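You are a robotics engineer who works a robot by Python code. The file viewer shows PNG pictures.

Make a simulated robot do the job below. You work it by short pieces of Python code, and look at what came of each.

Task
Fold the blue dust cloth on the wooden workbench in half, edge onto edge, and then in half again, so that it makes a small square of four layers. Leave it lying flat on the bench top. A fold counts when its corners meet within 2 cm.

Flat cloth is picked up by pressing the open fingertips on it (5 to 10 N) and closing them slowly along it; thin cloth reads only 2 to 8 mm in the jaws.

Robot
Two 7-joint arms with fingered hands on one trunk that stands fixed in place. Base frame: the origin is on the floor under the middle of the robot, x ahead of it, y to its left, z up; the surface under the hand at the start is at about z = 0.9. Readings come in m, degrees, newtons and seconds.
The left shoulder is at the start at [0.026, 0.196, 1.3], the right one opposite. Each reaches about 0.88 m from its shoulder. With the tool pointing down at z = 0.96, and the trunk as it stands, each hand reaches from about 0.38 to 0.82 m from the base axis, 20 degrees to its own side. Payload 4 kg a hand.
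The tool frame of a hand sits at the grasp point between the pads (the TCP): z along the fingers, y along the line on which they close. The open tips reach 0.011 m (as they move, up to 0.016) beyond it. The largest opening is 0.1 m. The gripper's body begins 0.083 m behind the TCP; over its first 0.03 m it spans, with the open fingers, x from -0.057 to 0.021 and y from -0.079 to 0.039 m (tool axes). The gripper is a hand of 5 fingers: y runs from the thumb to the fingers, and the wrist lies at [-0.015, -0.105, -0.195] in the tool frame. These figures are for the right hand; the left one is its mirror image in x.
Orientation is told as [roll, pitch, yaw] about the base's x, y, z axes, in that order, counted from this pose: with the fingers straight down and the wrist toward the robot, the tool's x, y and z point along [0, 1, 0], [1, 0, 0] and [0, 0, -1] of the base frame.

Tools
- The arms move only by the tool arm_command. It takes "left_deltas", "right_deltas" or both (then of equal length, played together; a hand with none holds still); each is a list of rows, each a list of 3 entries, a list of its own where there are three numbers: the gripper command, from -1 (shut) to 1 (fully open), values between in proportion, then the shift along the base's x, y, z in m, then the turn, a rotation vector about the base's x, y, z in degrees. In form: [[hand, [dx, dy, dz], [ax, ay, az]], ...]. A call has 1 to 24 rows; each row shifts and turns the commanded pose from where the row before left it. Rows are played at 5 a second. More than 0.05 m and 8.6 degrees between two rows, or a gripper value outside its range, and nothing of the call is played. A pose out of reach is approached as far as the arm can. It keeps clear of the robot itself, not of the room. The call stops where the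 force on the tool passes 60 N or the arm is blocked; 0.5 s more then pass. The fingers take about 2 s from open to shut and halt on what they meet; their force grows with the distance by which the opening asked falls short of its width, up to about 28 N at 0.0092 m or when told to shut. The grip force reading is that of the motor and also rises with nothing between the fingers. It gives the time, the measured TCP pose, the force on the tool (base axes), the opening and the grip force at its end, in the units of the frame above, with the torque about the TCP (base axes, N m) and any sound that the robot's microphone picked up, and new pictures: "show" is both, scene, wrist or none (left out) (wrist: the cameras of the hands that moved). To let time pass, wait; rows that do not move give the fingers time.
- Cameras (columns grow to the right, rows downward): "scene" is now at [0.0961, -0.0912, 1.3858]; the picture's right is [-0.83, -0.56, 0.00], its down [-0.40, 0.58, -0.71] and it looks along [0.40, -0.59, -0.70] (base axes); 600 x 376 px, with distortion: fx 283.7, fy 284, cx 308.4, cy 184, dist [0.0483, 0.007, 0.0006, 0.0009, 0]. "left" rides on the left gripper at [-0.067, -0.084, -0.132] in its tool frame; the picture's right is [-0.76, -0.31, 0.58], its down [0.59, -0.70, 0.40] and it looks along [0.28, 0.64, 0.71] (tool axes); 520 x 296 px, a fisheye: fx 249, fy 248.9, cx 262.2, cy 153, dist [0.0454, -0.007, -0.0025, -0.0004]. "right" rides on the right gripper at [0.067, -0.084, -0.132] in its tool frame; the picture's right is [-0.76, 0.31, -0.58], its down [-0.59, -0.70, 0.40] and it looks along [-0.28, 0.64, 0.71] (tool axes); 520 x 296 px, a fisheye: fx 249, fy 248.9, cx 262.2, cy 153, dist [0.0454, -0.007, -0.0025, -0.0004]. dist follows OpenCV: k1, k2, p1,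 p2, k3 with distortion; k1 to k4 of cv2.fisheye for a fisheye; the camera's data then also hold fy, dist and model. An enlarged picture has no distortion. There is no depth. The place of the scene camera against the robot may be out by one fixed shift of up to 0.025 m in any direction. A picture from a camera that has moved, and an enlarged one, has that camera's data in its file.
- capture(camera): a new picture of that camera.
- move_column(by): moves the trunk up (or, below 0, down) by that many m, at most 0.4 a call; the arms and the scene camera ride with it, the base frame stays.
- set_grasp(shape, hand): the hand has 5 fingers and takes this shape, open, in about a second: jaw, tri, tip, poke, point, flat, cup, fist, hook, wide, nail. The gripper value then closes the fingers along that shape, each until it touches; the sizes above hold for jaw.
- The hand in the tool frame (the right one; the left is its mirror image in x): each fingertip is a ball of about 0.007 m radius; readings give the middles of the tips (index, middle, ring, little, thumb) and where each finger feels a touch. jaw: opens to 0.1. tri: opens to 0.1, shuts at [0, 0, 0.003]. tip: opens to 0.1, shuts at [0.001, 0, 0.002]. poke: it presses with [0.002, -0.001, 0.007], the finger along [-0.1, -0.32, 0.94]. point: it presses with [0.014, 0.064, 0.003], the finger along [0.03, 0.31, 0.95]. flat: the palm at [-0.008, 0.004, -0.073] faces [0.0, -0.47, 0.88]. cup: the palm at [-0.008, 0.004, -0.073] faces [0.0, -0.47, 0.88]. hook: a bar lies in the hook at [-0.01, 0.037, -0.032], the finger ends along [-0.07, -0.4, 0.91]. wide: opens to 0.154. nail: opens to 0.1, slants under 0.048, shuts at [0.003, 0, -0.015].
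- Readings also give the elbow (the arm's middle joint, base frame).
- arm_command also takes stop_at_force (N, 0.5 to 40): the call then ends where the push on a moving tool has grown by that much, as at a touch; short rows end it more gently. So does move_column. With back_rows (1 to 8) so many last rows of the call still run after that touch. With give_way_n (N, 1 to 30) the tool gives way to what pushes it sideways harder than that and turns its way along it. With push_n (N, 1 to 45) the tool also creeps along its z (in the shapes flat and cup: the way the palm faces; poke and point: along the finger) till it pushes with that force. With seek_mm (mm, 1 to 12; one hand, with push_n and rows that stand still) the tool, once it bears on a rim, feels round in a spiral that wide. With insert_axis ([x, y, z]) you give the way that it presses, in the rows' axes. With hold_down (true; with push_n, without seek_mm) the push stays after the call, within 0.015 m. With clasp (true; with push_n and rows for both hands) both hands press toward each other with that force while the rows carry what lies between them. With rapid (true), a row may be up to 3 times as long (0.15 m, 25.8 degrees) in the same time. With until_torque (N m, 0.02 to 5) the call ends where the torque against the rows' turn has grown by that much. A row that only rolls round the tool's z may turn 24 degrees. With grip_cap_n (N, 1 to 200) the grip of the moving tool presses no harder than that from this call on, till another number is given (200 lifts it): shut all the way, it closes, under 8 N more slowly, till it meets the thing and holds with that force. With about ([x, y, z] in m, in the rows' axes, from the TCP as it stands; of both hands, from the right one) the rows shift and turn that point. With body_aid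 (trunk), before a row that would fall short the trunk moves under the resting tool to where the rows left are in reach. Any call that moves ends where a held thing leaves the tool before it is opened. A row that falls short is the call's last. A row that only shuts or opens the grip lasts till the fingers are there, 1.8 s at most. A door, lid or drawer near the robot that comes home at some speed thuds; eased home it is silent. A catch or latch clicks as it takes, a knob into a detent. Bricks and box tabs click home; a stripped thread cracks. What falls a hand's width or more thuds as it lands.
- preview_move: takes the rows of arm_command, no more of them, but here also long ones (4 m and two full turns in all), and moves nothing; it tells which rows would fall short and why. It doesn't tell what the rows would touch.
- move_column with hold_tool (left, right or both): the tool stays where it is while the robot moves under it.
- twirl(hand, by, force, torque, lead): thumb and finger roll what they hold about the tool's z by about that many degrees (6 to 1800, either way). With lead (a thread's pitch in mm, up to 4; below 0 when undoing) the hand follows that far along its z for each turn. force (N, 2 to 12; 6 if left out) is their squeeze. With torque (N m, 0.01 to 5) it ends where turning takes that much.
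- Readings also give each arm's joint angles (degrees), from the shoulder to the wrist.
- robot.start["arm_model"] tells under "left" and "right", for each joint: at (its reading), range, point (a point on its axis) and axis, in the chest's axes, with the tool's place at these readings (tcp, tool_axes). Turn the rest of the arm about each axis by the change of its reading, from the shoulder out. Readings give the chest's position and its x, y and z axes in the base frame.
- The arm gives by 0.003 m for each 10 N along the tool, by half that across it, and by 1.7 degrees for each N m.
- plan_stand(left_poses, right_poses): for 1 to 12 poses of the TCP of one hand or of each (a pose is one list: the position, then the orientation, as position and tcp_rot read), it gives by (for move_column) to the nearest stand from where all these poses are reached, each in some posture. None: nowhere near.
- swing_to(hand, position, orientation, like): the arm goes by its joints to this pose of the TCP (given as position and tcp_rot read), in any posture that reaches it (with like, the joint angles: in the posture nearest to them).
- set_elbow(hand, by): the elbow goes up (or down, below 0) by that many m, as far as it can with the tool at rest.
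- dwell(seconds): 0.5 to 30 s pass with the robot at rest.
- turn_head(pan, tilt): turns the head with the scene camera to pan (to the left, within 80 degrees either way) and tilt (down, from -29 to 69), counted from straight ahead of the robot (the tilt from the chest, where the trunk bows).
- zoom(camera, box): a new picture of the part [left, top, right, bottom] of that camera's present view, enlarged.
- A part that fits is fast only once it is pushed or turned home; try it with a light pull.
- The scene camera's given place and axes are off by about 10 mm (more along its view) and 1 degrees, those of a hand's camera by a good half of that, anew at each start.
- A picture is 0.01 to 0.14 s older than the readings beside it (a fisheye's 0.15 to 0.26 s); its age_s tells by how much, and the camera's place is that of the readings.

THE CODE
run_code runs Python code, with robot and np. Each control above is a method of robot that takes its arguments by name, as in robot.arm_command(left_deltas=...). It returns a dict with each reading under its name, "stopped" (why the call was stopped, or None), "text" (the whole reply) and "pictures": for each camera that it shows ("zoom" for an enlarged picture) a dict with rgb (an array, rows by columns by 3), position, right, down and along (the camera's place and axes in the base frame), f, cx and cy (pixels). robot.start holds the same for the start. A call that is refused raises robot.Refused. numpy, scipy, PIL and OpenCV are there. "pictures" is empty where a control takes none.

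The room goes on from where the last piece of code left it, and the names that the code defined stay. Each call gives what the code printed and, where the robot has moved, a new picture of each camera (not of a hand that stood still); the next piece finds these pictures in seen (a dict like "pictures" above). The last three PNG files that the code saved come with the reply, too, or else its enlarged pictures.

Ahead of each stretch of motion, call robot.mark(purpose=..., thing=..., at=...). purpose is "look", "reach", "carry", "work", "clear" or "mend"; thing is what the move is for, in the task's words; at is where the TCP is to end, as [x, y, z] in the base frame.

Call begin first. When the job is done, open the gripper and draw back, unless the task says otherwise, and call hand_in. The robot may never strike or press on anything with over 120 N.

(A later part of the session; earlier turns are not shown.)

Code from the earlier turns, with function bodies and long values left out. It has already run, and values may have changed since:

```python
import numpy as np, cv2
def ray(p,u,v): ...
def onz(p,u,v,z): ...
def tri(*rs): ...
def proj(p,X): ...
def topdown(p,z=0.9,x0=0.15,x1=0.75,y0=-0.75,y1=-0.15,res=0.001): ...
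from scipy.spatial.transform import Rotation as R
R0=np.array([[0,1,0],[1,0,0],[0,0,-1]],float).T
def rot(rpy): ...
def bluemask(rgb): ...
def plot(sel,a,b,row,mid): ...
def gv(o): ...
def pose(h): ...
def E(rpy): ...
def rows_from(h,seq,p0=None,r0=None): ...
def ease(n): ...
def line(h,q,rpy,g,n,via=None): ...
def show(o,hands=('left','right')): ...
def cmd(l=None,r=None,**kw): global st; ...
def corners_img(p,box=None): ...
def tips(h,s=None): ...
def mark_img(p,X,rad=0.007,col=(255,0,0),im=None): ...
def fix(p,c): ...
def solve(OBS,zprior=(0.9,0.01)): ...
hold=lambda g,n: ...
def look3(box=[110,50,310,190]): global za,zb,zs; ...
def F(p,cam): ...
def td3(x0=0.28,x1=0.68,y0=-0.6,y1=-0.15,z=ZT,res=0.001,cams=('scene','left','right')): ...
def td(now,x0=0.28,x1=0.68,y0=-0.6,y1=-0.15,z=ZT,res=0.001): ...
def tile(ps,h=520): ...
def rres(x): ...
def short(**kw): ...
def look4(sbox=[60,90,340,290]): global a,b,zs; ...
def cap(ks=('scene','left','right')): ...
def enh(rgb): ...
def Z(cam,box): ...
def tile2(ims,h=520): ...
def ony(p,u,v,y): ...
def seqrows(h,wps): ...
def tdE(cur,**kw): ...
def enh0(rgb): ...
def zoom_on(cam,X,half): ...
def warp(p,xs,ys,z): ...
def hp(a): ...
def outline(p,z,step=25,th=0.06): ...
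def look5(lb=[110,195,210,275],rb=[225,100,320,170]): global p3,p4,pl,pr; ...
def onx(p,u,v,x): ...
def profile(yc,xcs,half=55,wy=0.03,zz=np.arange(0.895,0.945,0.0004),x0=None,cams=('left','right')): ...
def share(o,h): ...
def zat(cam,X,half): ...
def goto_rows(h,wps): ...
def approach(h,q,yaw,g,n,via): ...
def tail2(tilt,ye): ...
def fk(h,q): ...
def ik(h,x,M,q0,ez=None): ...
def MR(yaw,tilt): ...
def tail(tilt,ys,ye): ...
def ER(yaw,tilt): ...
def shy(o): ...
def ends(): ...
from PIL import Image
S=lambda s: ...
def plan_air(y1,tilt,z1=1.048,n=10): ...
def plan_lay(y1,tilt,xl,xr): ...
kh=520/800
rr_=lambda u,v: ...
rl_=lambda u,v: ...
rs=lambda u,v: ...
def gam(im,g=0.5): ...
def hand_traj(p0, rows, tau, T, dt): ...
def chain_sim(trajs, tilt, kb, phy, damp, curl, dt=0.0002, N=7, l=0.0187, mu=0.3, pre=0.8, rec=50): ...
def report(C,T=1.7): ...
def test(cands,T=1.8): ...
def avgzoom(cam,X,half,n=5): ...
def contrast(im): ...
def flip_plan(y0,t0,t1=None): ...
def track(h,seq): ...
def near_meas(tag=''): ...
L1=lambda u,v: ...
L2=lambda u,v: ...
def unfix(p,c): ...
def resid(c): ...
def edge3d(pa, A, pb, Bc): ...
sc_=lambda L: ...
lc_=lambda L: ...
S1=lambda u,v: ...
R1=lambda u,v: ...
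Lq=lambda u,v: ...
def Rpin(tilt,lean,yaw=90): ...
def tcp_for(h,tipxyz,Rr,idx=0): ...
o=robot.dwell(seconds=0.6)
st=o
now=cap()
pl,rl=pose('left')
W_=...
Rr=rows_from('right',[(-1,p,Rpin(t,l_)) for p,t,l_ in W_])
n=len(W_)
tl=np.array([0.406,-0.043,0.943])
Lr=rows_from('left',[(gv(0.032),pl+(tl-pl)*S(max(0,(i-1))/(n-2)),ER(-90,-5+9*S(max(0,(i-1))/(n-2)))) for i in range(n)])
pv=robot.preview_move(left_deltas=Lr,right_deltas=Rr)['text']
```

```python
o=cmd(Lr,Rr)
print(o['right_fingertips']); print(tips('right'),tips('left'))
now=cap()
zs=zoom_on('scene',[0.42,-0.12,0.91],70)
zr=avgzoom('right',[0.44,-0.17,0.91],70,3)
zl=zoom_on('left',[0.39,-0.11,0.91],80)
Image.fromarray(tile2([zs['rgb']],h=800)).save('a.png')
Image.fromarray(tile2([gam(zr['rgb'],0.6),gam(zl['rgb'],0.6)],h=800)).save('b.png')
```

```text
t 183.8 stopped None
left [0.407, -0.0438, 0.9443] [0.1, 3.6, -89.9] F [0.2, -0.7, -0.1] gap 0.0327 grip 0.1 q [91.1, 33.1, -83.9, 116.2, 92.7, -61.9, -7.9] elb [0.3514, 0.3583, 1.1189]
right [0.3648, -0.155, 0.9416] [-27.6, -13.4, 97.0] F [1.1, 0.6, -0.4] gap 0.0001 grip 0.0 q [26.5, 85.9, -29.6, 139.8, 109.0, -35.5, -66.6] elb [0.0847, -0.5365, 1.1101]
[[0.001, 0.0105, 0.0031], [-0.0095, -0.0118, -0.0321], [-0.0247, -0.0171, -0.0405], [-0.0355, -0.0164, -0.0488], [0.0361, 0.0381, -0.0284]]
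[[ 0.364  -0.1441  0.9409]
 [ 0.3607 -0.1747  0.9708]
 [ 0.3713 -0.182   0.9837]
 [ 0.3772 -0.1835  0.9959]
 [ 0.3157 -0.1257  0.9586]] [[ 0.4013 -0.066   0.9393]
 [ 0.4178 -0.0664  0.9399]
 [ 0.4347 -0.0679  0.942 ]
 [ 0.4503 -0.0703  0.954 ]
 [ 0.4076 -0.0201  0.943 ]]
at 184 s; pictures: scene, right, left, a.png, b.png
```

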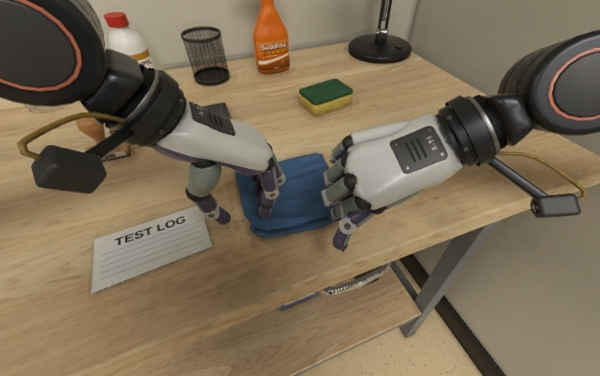

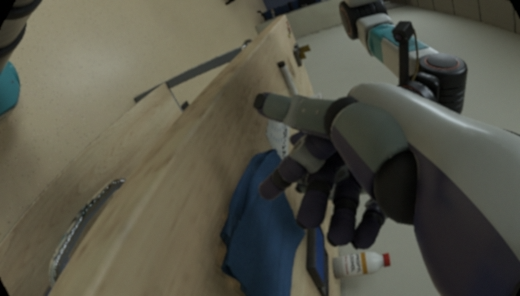

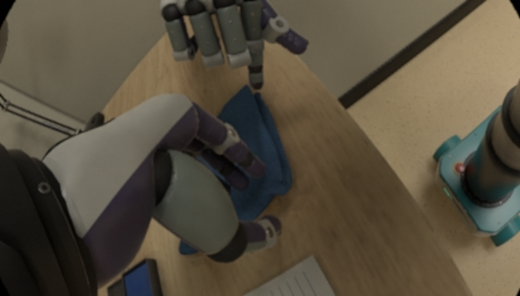

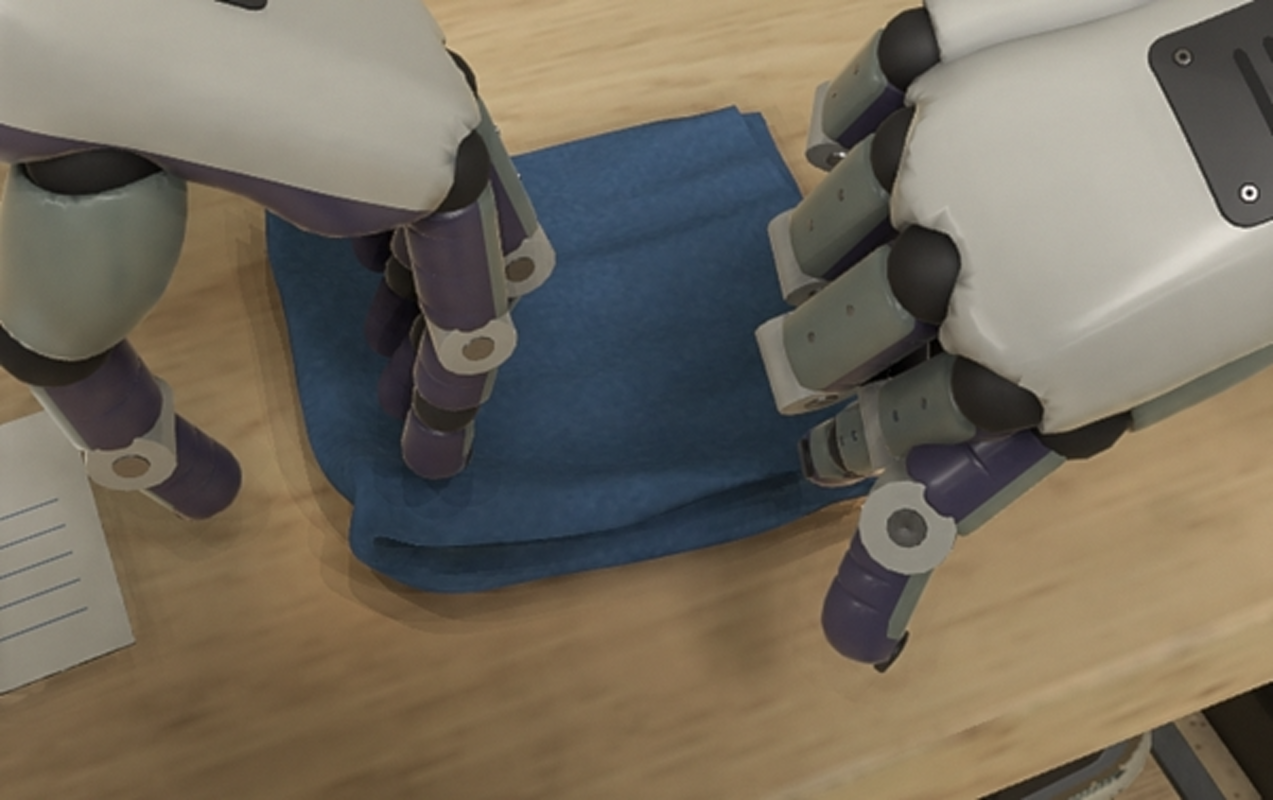

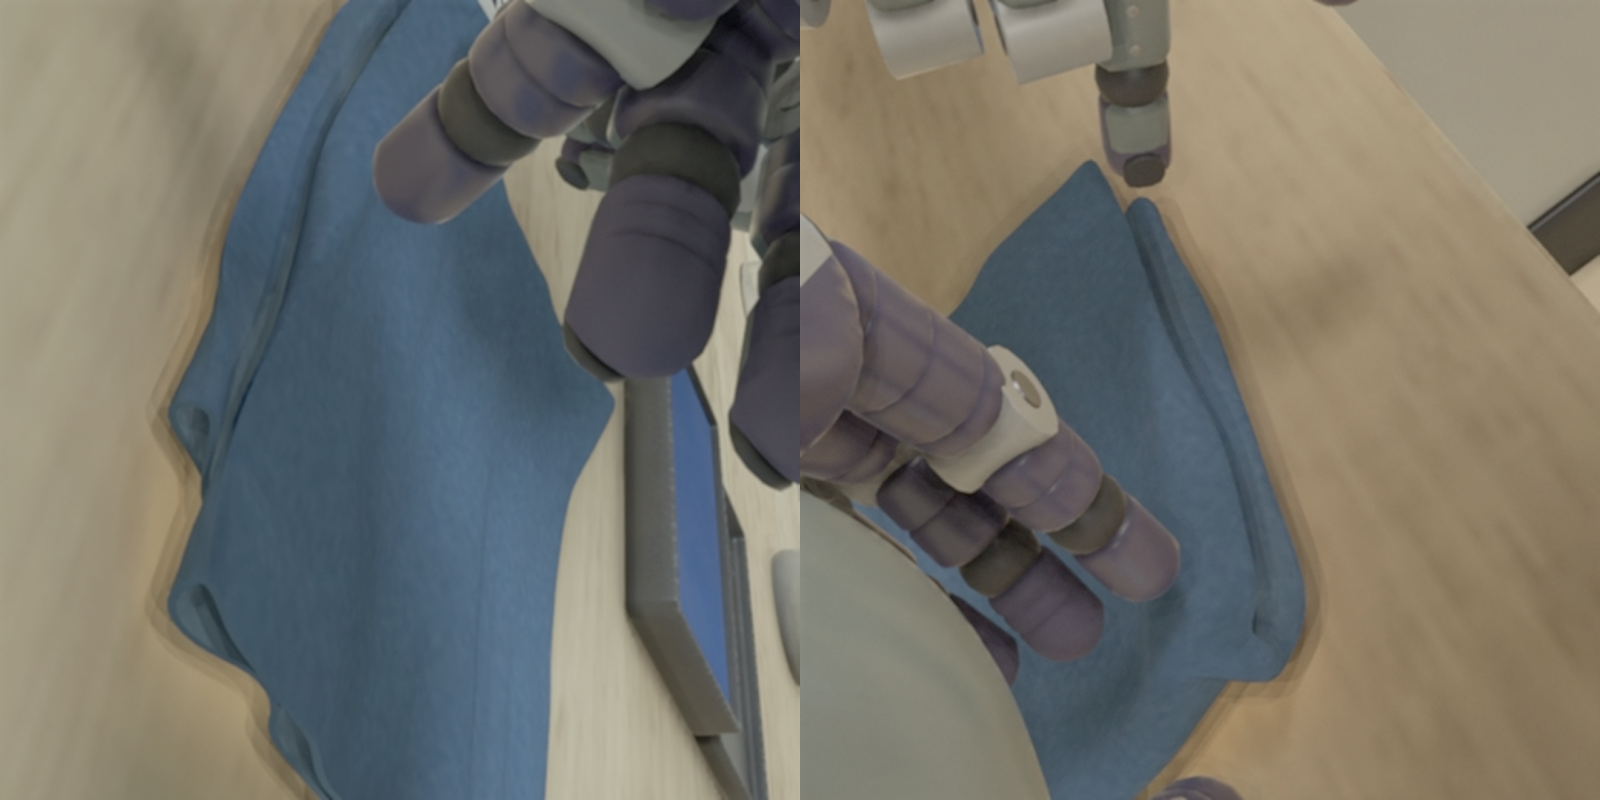

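```python
robot.mark(purpose='work',thing='blue dust cloth (press the crease flat)',at=[0.407,-0.043,0.918])
g0=gv(0.032)
o=cmd([[g0,[0,0.0005,-0.005],[0,0,0]] for _ in range(3)]+[[g0,[0,0,-0.003],[0,0,0]] for _ in range(5)],None,stop_at_force=2.5)
print(tips('left'),o['left_wrist_torque']); print([l for l in o['text'].split('\n') if 'touch' in l])
now=cap()
n2=avgzoom('scene',[0.39,-0.11,0.91],48,3)
n1=avgzoom('left',[0.385,-0.12,0.91],60,3)
n3=avgzoom('right',[0.38,-0.14,0.912],60,3)
Image.fromarray(tile2([gam(n2['rgb'],0.7)],h=800)).save('a.png')
Image.fromarray(tile2([gam(n3['rgb'],0.6),gam(n1['rgb'],0.6)],h=800)).save('b.png')
```

```text
t 186.1 stopped stopped in row 8 (left hand): the force on the tool changed by as much as was asked; the commanded pose now lies on the row's line, as far along as the tool got
left [0.4065, -0.042, 0.9162] [0.0, 3.6, -89.8] F [0.4, 0.4, 1.7] gap 0.0335 grip 0.0 q [88.1, 33.5, -85.4, 116.3, 89.5, -60.1, -8.6] elb [0.3472, 0.3581, 1.1015]
[[ 0.4009 -0.0642  0.9112]
 [ 0.4181 -0.0639  0.9106]
 [ 0.4343 -0.066   0.9139]
 [ 0.4499 -0.0684  0.9259]
 [ 0.407  -0.0183  0.9149]] [-0.03, -0.04, 0.02]
[]
at 186 s; pictures: scene, left, a.png, b.png
```

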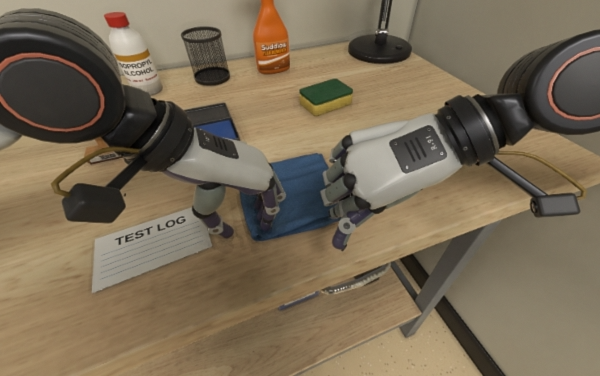

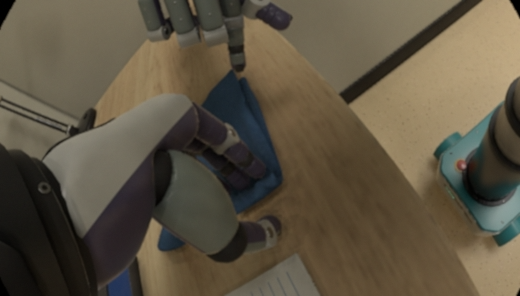

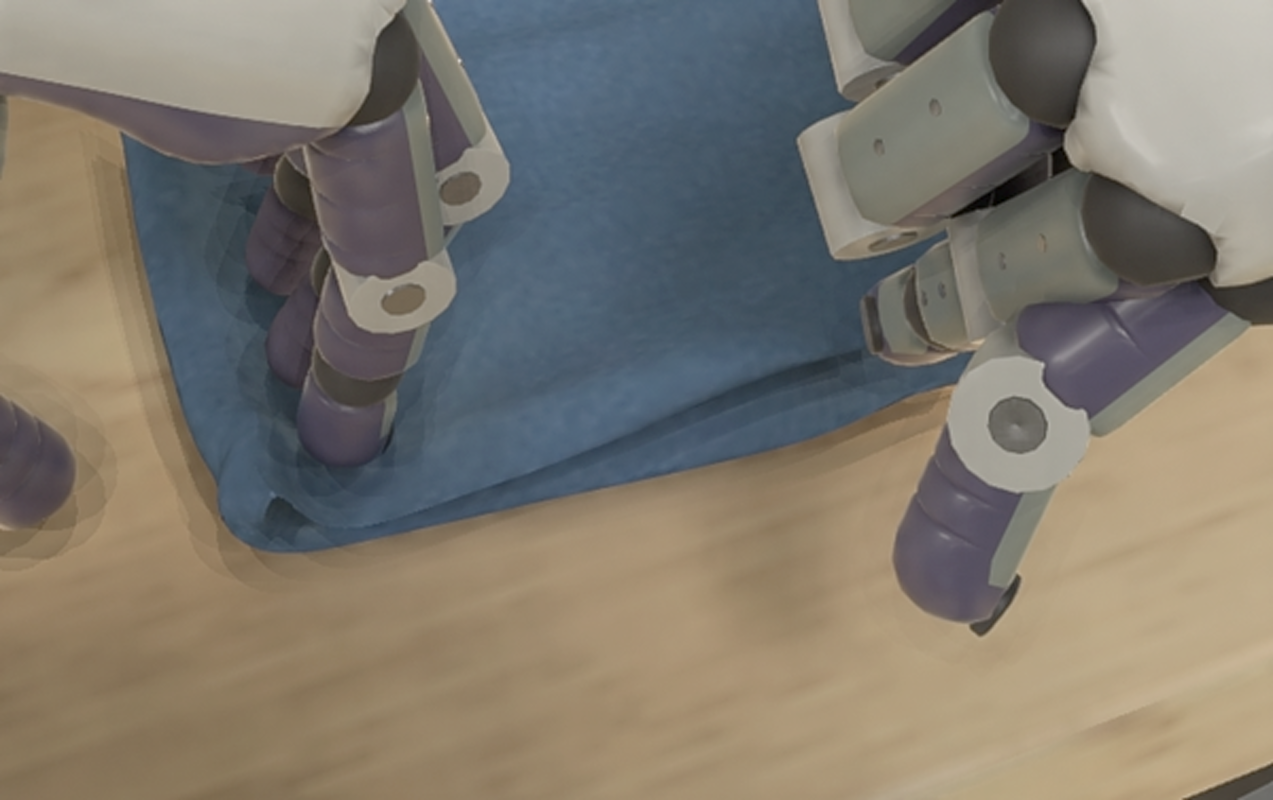

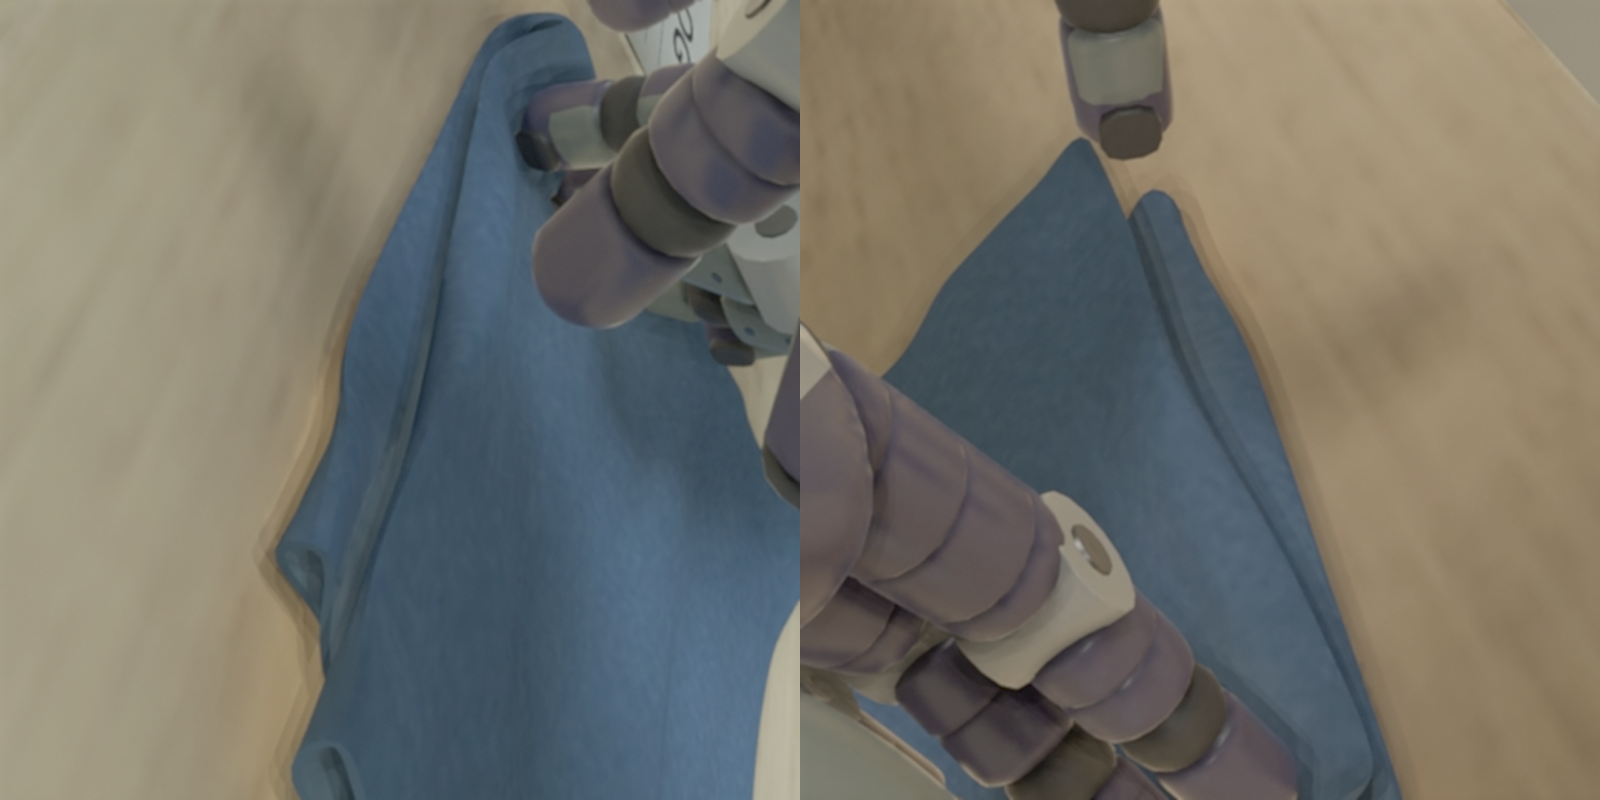

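```python
R3=lambda u,v:ray(n3,u*kh,v*kh); L3=lambda u,v:ray(n1,(u-800)*kh,v*kh)
bn=tri(R3(283,553),L3(1158,195)); tn=tri(R3(300,770),L3(1082,143)); print('bottom',bn,'top',tn,np.linalg.norm(bn[0]-tn[0]))
k8=n2['rgb'].shape[0]/800
lc_=lambda L:[((u-800)*kh,v*kh) for u,v in L]; rc_=lambda L:[(u*kh,v*kh) for u,v in L]; sc_=lambda L:[(u*k8,v*k8) for u,v in L]
Lb=[(1172,200),(1200,265),(1240,330),(1270,410),(1300,495),(1335,610),(1370,710),(1400,800)]
Lt=[(1088,142),(1110,180),(1130,225),(1150,295),(1175,365),(1215,445),(1265,520),(1310,600),(1350,690)]
print('bottom edge (scene+left)')
for x in edge3d(n2,sc_([(940,390),(890,405),(830,432),(750,452),(650,478),(550,500)]),n1,lc_(Lb)): print(x)
print('top edge (scene+left)')
for x in edge3d(n2,sc_([(850,352),(780,368),(700,402),(620,440),(520,478)]),n1,lc_(Lt)): print(x)
print('bottom edge (right+left)')
for x in edge3d(n3,rc_([(300,500),(335,425),(345,345),(375,265),(420,175)]),n1,lc_(Lb)): print(x)
print('top edge (right+left)')
for x in edge3d(n3,rc_([(335,620),(360,520),(395,430),(415,340),(435,250)]),n1,lc_(Lt)): print(x)
ti=tips('right')[0]
print('own tip',ti,'left cam',proj(n1,ti)[0]/kh+[800,0],'right cam',proj(n3,ti)[0]/kh,'scene',proj(n2,ti)[0]/k8)
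print('seen tip',tri(R3(583,272),L3(1122,98)))
```

```text
bottom (array([ 0.3749, -0.1698,  0.9068]), [0.0018251213417143717, 0.0018251213417144595]) top (array([ 0.3816, -0.1895,  0.9109]), [0.0010943165503485923, 0.0010943165503488241]) 0.021243148571835308
bottom edge (scene+left)
(array([ 0.3743, -0.1534,  0.9118]), 0.0)
(array([ 0.375 , -0.1453,  0.9111]), 0.0)
(array([ 0.3752, -0.1354,  0.909 ]), 0.0)
(array([ 0.376 , -0.1224,  0.9093]), 0.0)
(array([ 0.3786, -0.1072,  0.9073]), 0.0)
(array([ 0.3815, -0.0922,  0.9056]), 0.0)
top edge (scene+left)
(array([ 0.3819, -0.1413,  0.9179]), 0.0)
(array([ 0.3829, -0.1301,  0.918 ]), 0.0)
(array([ 0.3852, -0.118 ,  0.9127]), 0.0)
(array([ 0.3853, -0.1049,  0.9095]), 0.0)
(array([ 0.3845, -0.0886,  0.9092]), 0.0)
bottom edge (right+left)
(array([ 0.3768, -0.1594,  0.9029]), 0.0)
(array([ 0.3765, -0.1494,  0.9047]), 0.0)
(array([ 0.3776, -0.1349,  0.9012]), 0.0)
(array([ 0.3804, -0.1172,  0.8994]), 0.0)
(array([ 0.3839, -0.0944,  0.8992]), 0.0)
top edge (right+left)
(array([ 0.3826, -0.1714,  0.9079]), 0.0)
(array([ 0.3862, -0.1555,  0.9047]), 0.0)
(array([ 0.3874, -0.1412,  0.9051]), 0.0)
(array([ 0.3881, -0.1251,  0.9038]), 0.0)
(array([ 0.3869, -0.1087,  0.9036]), 0.0)
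own tip [ 0.366  -0.1435  0.9425] left cam [1118.2209   99.264 ] right cam [604.9643 265.9005] scene [921.5258 320.1949]
seen tip (array([ 0.3654, -0.145 ,  0.9408]), [0.0005334172172244601, 0.0005334172172243919])
at 186 s; pictures: none, as the robot has not moved
```

```python
ti=tips('right')[0]
wp=[(0.370,-0.140,0.932),(0.374,-0.138,0.923),(0.3775,-0.137,0.916),(0.3795,-0.137,0.912),(0.3798,-0.137,0.9095),(0.3798,-0.137,0.907),(0.3798,-0.137,0.9045),(0.3798,-0.137,0.902)]
d=np.diff(np.vstack([ti,wp]),axis=0)
robot.mark(purpose='work',thing='blue dust cloth (pin the lower half at its near edge)',at=[0.381,-0.148,0.909])
o=cmd(None,[[-1,[float(v) for v in x],[0,0,0]] for x in d],stop_at_force=4)
print(tips('right')[[0,4]],o['left_contact_force'],o['right_wrist_torque']); print([l for l in o['text'].split('\n') if 'touch' in l])
n2=avgzoom('scene',[0.39,-0.11,0.91],48,3)
n1=avgzoom('left',[0.385,-0.14,0.91],40,3)
n3=avgzoom('right',[0.38,-0.155,0.912],50,3)
Image.fromarray(tile2([gam(n2['rgb'],0.7)],h=800)).save('a.png')
Image.fromarray(tile2([gam(n3['rgb'],0.6),gam(n1['rgb'],0.6)],h=800)).save('b.png')
```

```text
t 188.9 stopped stopped in row 8 (right hand): the force on the tool changed by as much as was asked; the commanded pose now lies on the row's line, as far along as the tool got
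right [0.3811, -0.1477, 0.9079] [-27.6, -13.5, 97.2] F [0.2, 1.4, 1.7] gap 0.0001 grip 0.0 q [25.7, 78.9, -32.7, 136.4, 101.2, -37.3, -65.6] elb [0.1014, -0.5294, 1.069]
[[ 0.3796 -0.1401  0.9063]
 [ 0.3316 -0.1181  0.9245]] [-0.2, -0.6, 1.7] [0.02, 0.0, 0.02]
[]
at 189 s; pictures: scene, right, a.png, b.png
```

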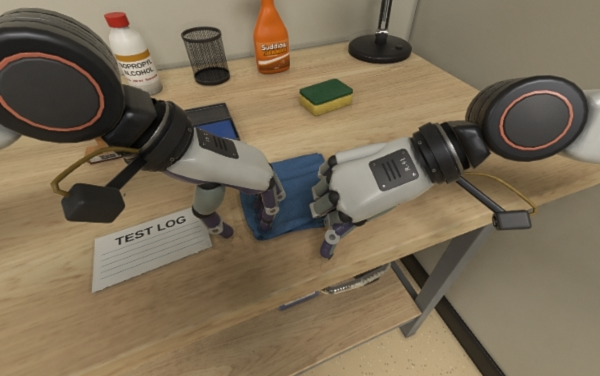

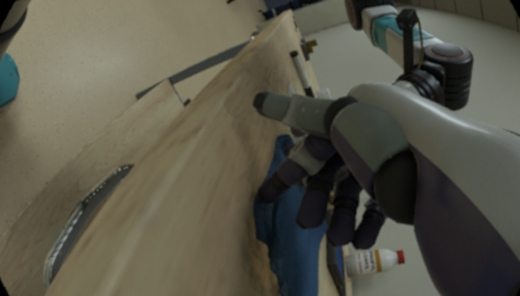

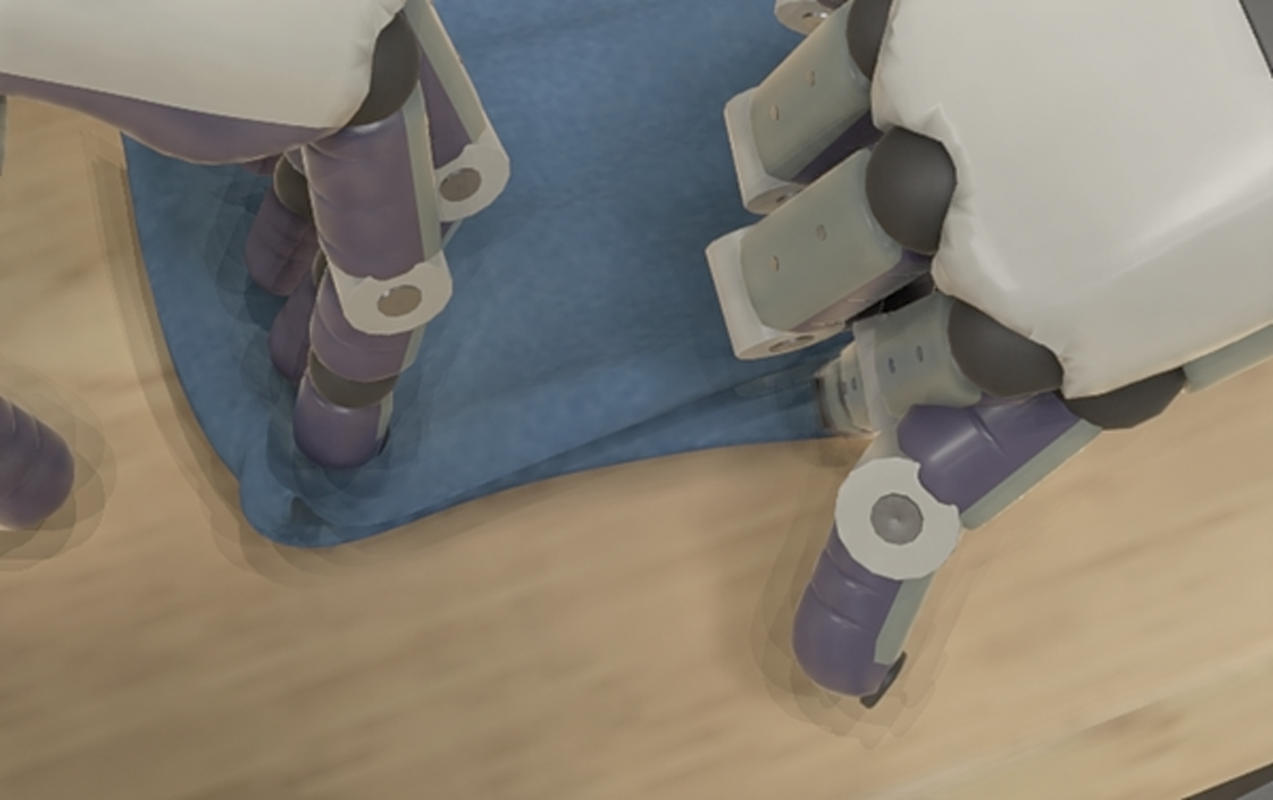

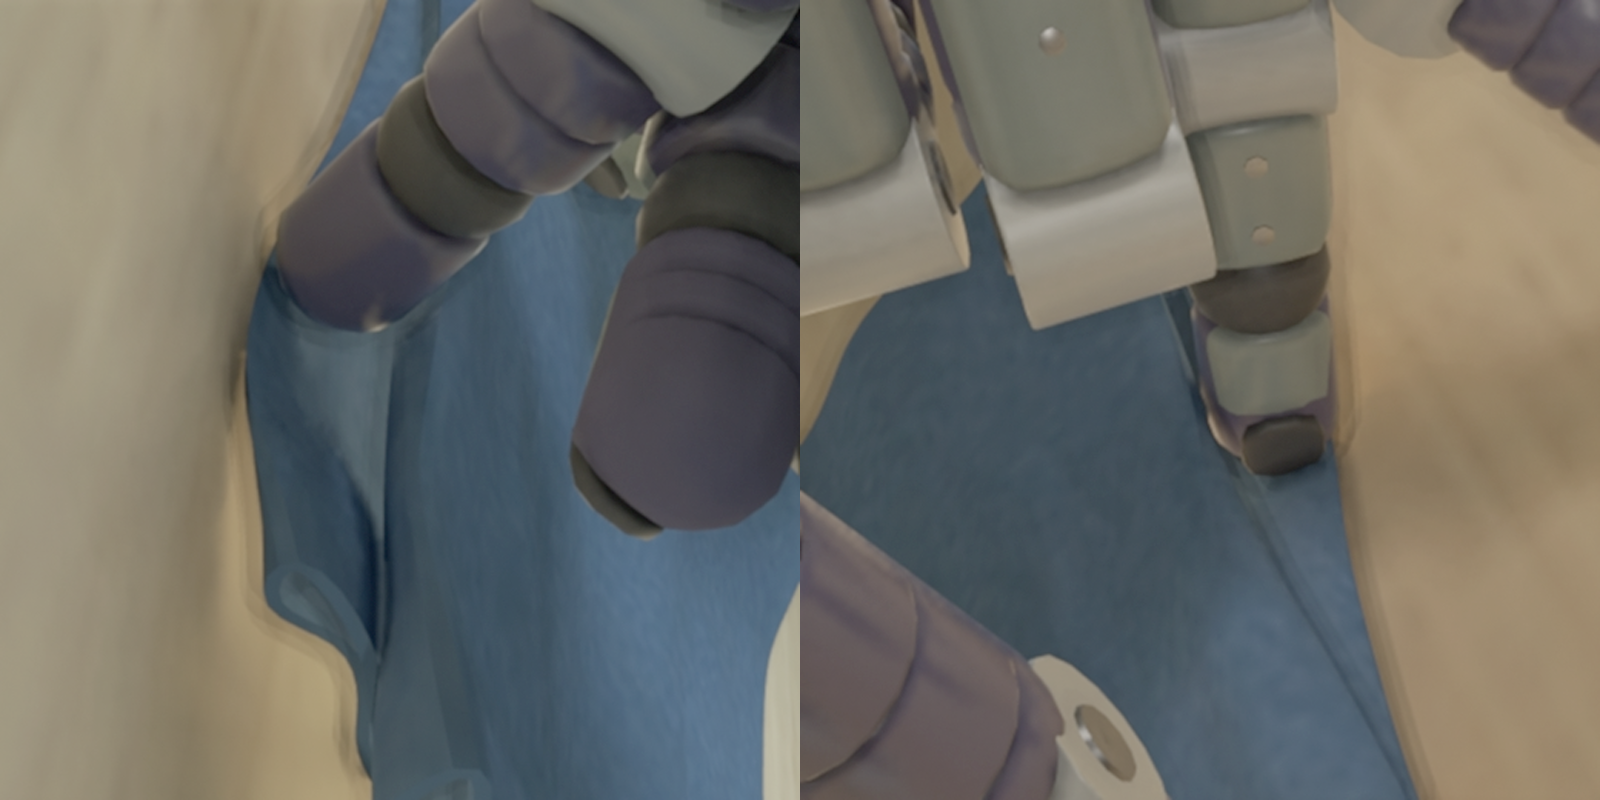

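```python
n3=avgzoom('right',[0.38,-0.178,0.91],45,4)
Image.fromarray(tile2([gam(n3['rgb'],0.6),contrast(n3['rgb'])],h=800)).save('b.png')
print(n3['position'])
for X in ([0.3749,-0.1698,0.9068],[0.3816,-0.1895,0.9109]): print(proj(n3,np.array(X))[0]/kh)
fc=avgzoom('scene',[0.51,-0.19,0.91],20,3); Image.fromarray(tile2([contrast(fc['rgb'])],h=600)).save('a.png')
```

```text
[ 0.2771 -0.2546  0.9637]
[347.1844 234.5687]
[399.5747 547.2607]
at 189 s; pictures: b.png, a.png
```

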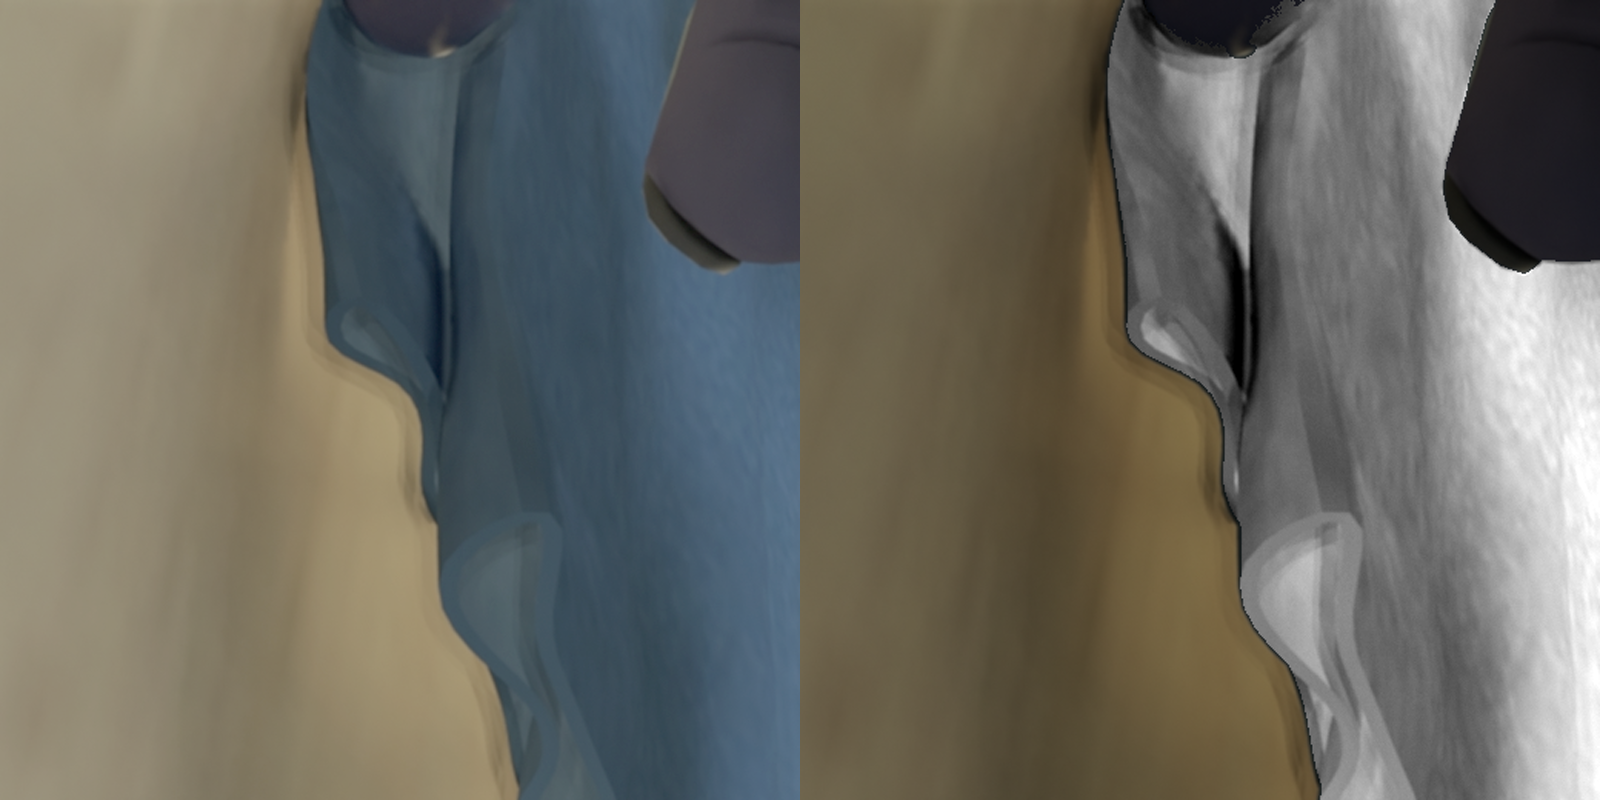

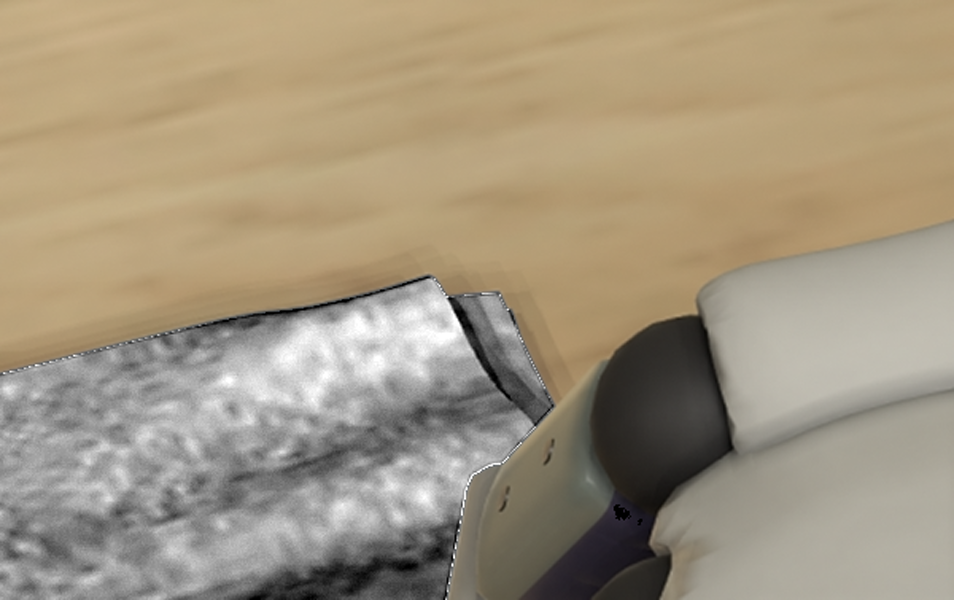

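```python
robot.mark(purpose='work',thing='blue dust cloth (roll the crease on so that the near corners meet)',at=[0.4065,-0.035,0.916])
Lr=[[g0,[0,0,0],[0,0,0]]]+[[g0,[0,0.0018,0],[0,0,0]] for _ in range(4)]+[[g0,[0,0,0],[0,0,0]]]*2
Rr=[[-1,[0,0,-0.001],[0,0,0]]]+[[-1,[0,0,0],[0,0,0]] for _ in range(6)]
o=cmd(Lr,Rr)
print(tips('right')[0],tips('left')[:2])
n3b=avgzoom('right',[0.38,-0.178,0.91],45,4)
n2=avgzoom('scene',[0.44,-0.12,0.91],65,3)
Image.fromarray(tile2([contrast(n3['rgb']),contrast(n3b['rgb'])],h=800)).save('b.png')
Image.fromarray(tile2([gam(n2['rgb'],0.7)],h=800)).save('a.png')
```

```text
t 191.0 stopped None
left [0.4075, -0.0334, 0.9159] [0.0, 3.5, -89.8] F [-0.1, -0.3, 0.5] gap 0.033 grip 0.2 q [88.0, 34.8, -85.1, 116.8, 90.0, -60.3, -9.4] elb [0.346, 0.3658, 1.1012]
right [0.3816, -0.1481, 0.91] [-27.8, -13.7, 97.0] F [3.6, 1.0, 8.1] gap 0.0001 grip 0.2 q [25.7, 79.1, -32.5, 136.4, 101.7, -37.1, -65.9] elb [0.1005, -0.5314, 1.0698]
[ 0.3772 -0.1472  0.9081] [[ 0.4019 -0.0557  0.9109]
 [ 0.4189 -0.0559  0.9104]]
at 191 s; pictures: scene, left, b.png, a.png
```

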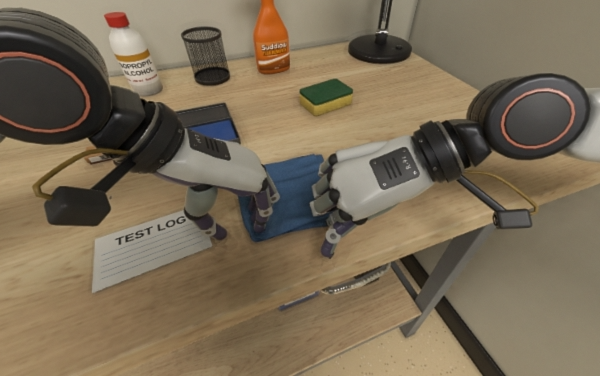

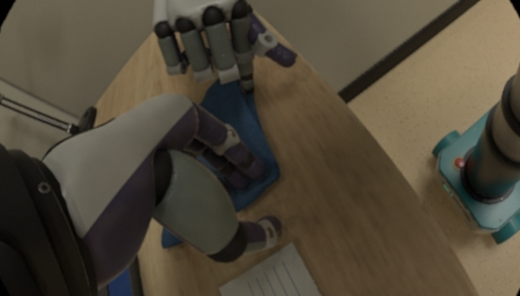

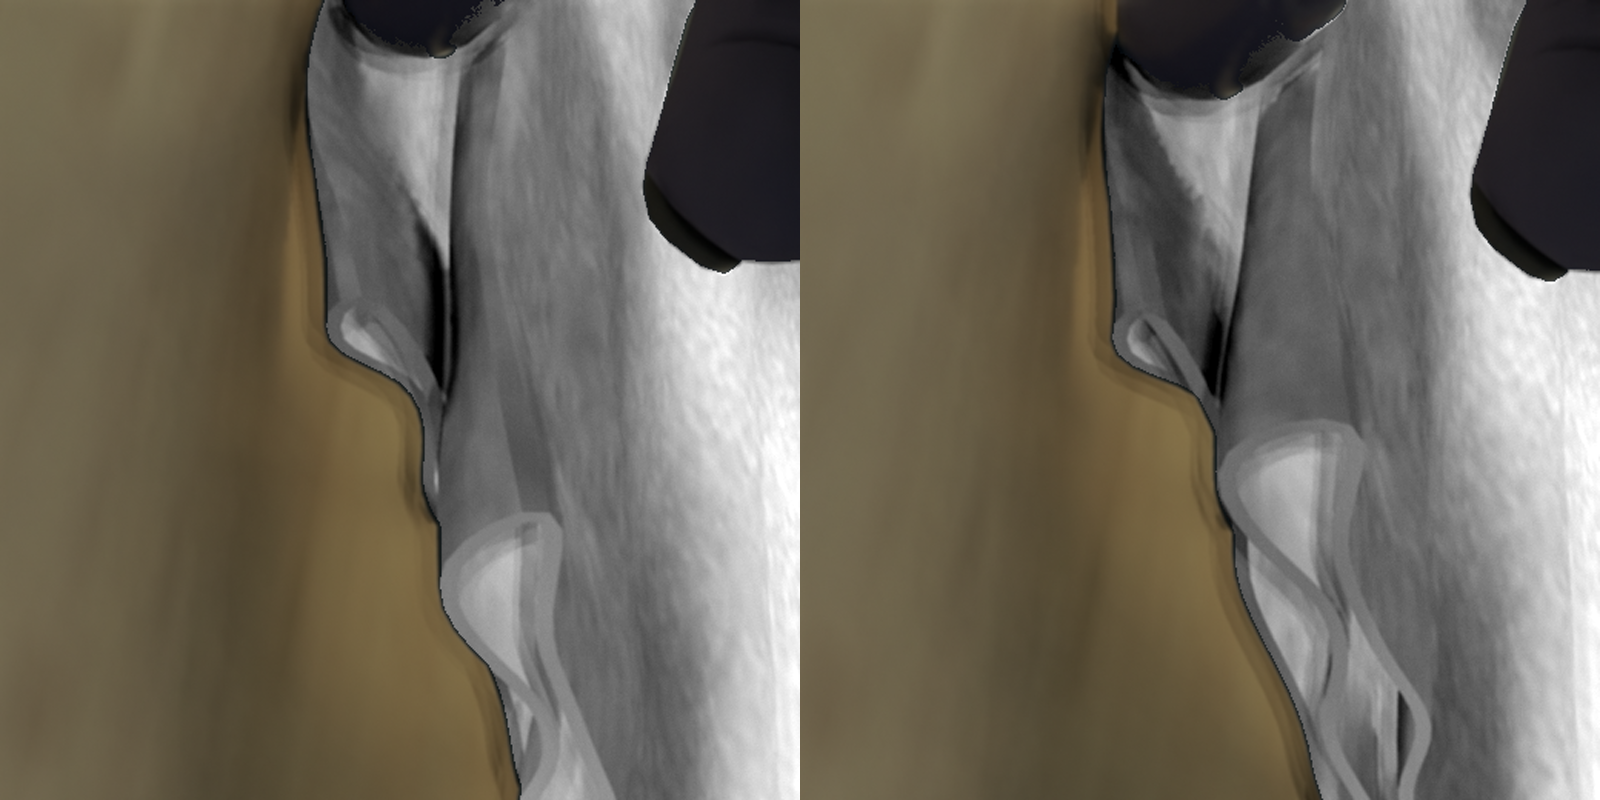

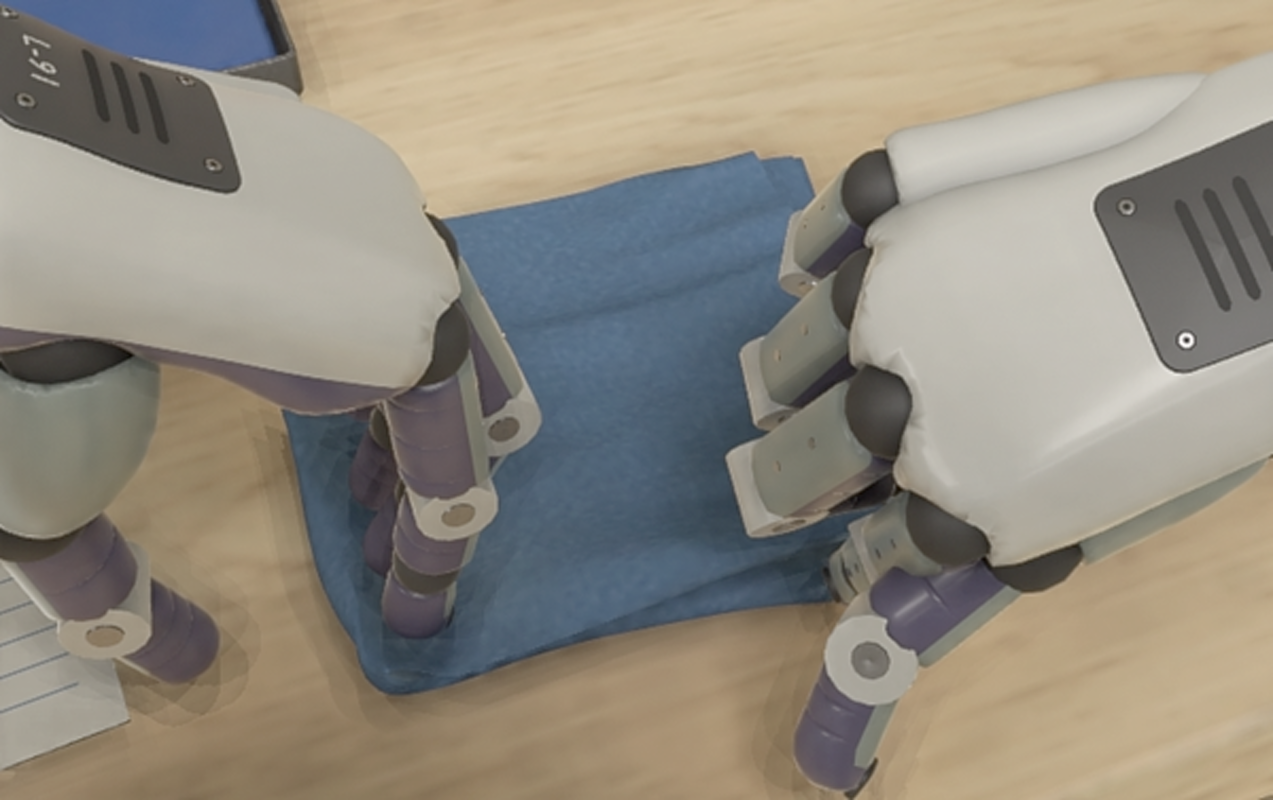

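```python
robot.mark(purpose='clear',thing='blue dust cloth (lift the fingers off)',at=[0.4075,-0.03,0.965])
Lr=[[g0,[0,0,0.006],[0,0,0]],[g0,[0,0.001,0.012],[0,0,0]],[g0,[0,0.002,0.014],[0,0,0]],[g0,[0,0.002,0.010],[0,0,0]],[g0,[0,0.001,0.006],[0,0,0]],[g0,[0,0,0.002],[0,0,0]],[g0,[0,0,0],[0,0,0]]]
Rr=[[-1,[0,0,0],[0,0,0]],[-1,[0,0,0],[0,0,0]],[-1,[-0.0005,-0.003,0.004],[0,0,0]],[-1,[-0.003,-0.005,0.006],[0,0,0]],[-1,[-0.005,-0.01,0.012],[0,0,0]],[-1,[-0.002,-0.018,0.014],[0,0,0]],[-1,[0.002,-0.02,0.008],[0,0,0]]]
print(short(left_deltas=Lr,right_deltas=Rr))
o=cmd(Lr,Rr)
n3=avgzoom('right',[0.39,-0.17,0.91],55,4)
n2=avgzoom('scene',[0.44,-0.12,0.91],65,3)
n1=avgzoom('left',[0.385,-0.12,0.91],60,3)
Image.fromarray(tile2([contrast(n3['rgb']),contrast(n1['rgb'])],h=800)).save('b.png')
Image.fromarray(tile2([gam(n2['rgb'],0.7)],h=800)).save('a.png')
```

```text
every row is in reach
t 192.9 stopped None
left [0.4077, -0.0294, 0.9643] [-0.1, 3.7, -89.9] F [-0.2, -0.1, -0.5] gap 0.033 grip 0.1 q [92.0, 35.3, -81.1, 117.1, 95.6, -64.5, -9.0] elb [0.3465, 0.3694, 1.1224]
right [0.3703, -0.2059, 0.9497] [-27.6, -13.5, 97.1] F [-0.3, 0.2, 0.0] gap 0.0001 grip 0.1 q [25.4, 98.3, -32.2, 134.9, 136.1, -32.8, -93.7] elb [0.0605, -0.5387, 1.1787]
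at 193 s; pictures: scene, right, left, b.png, a.png
```

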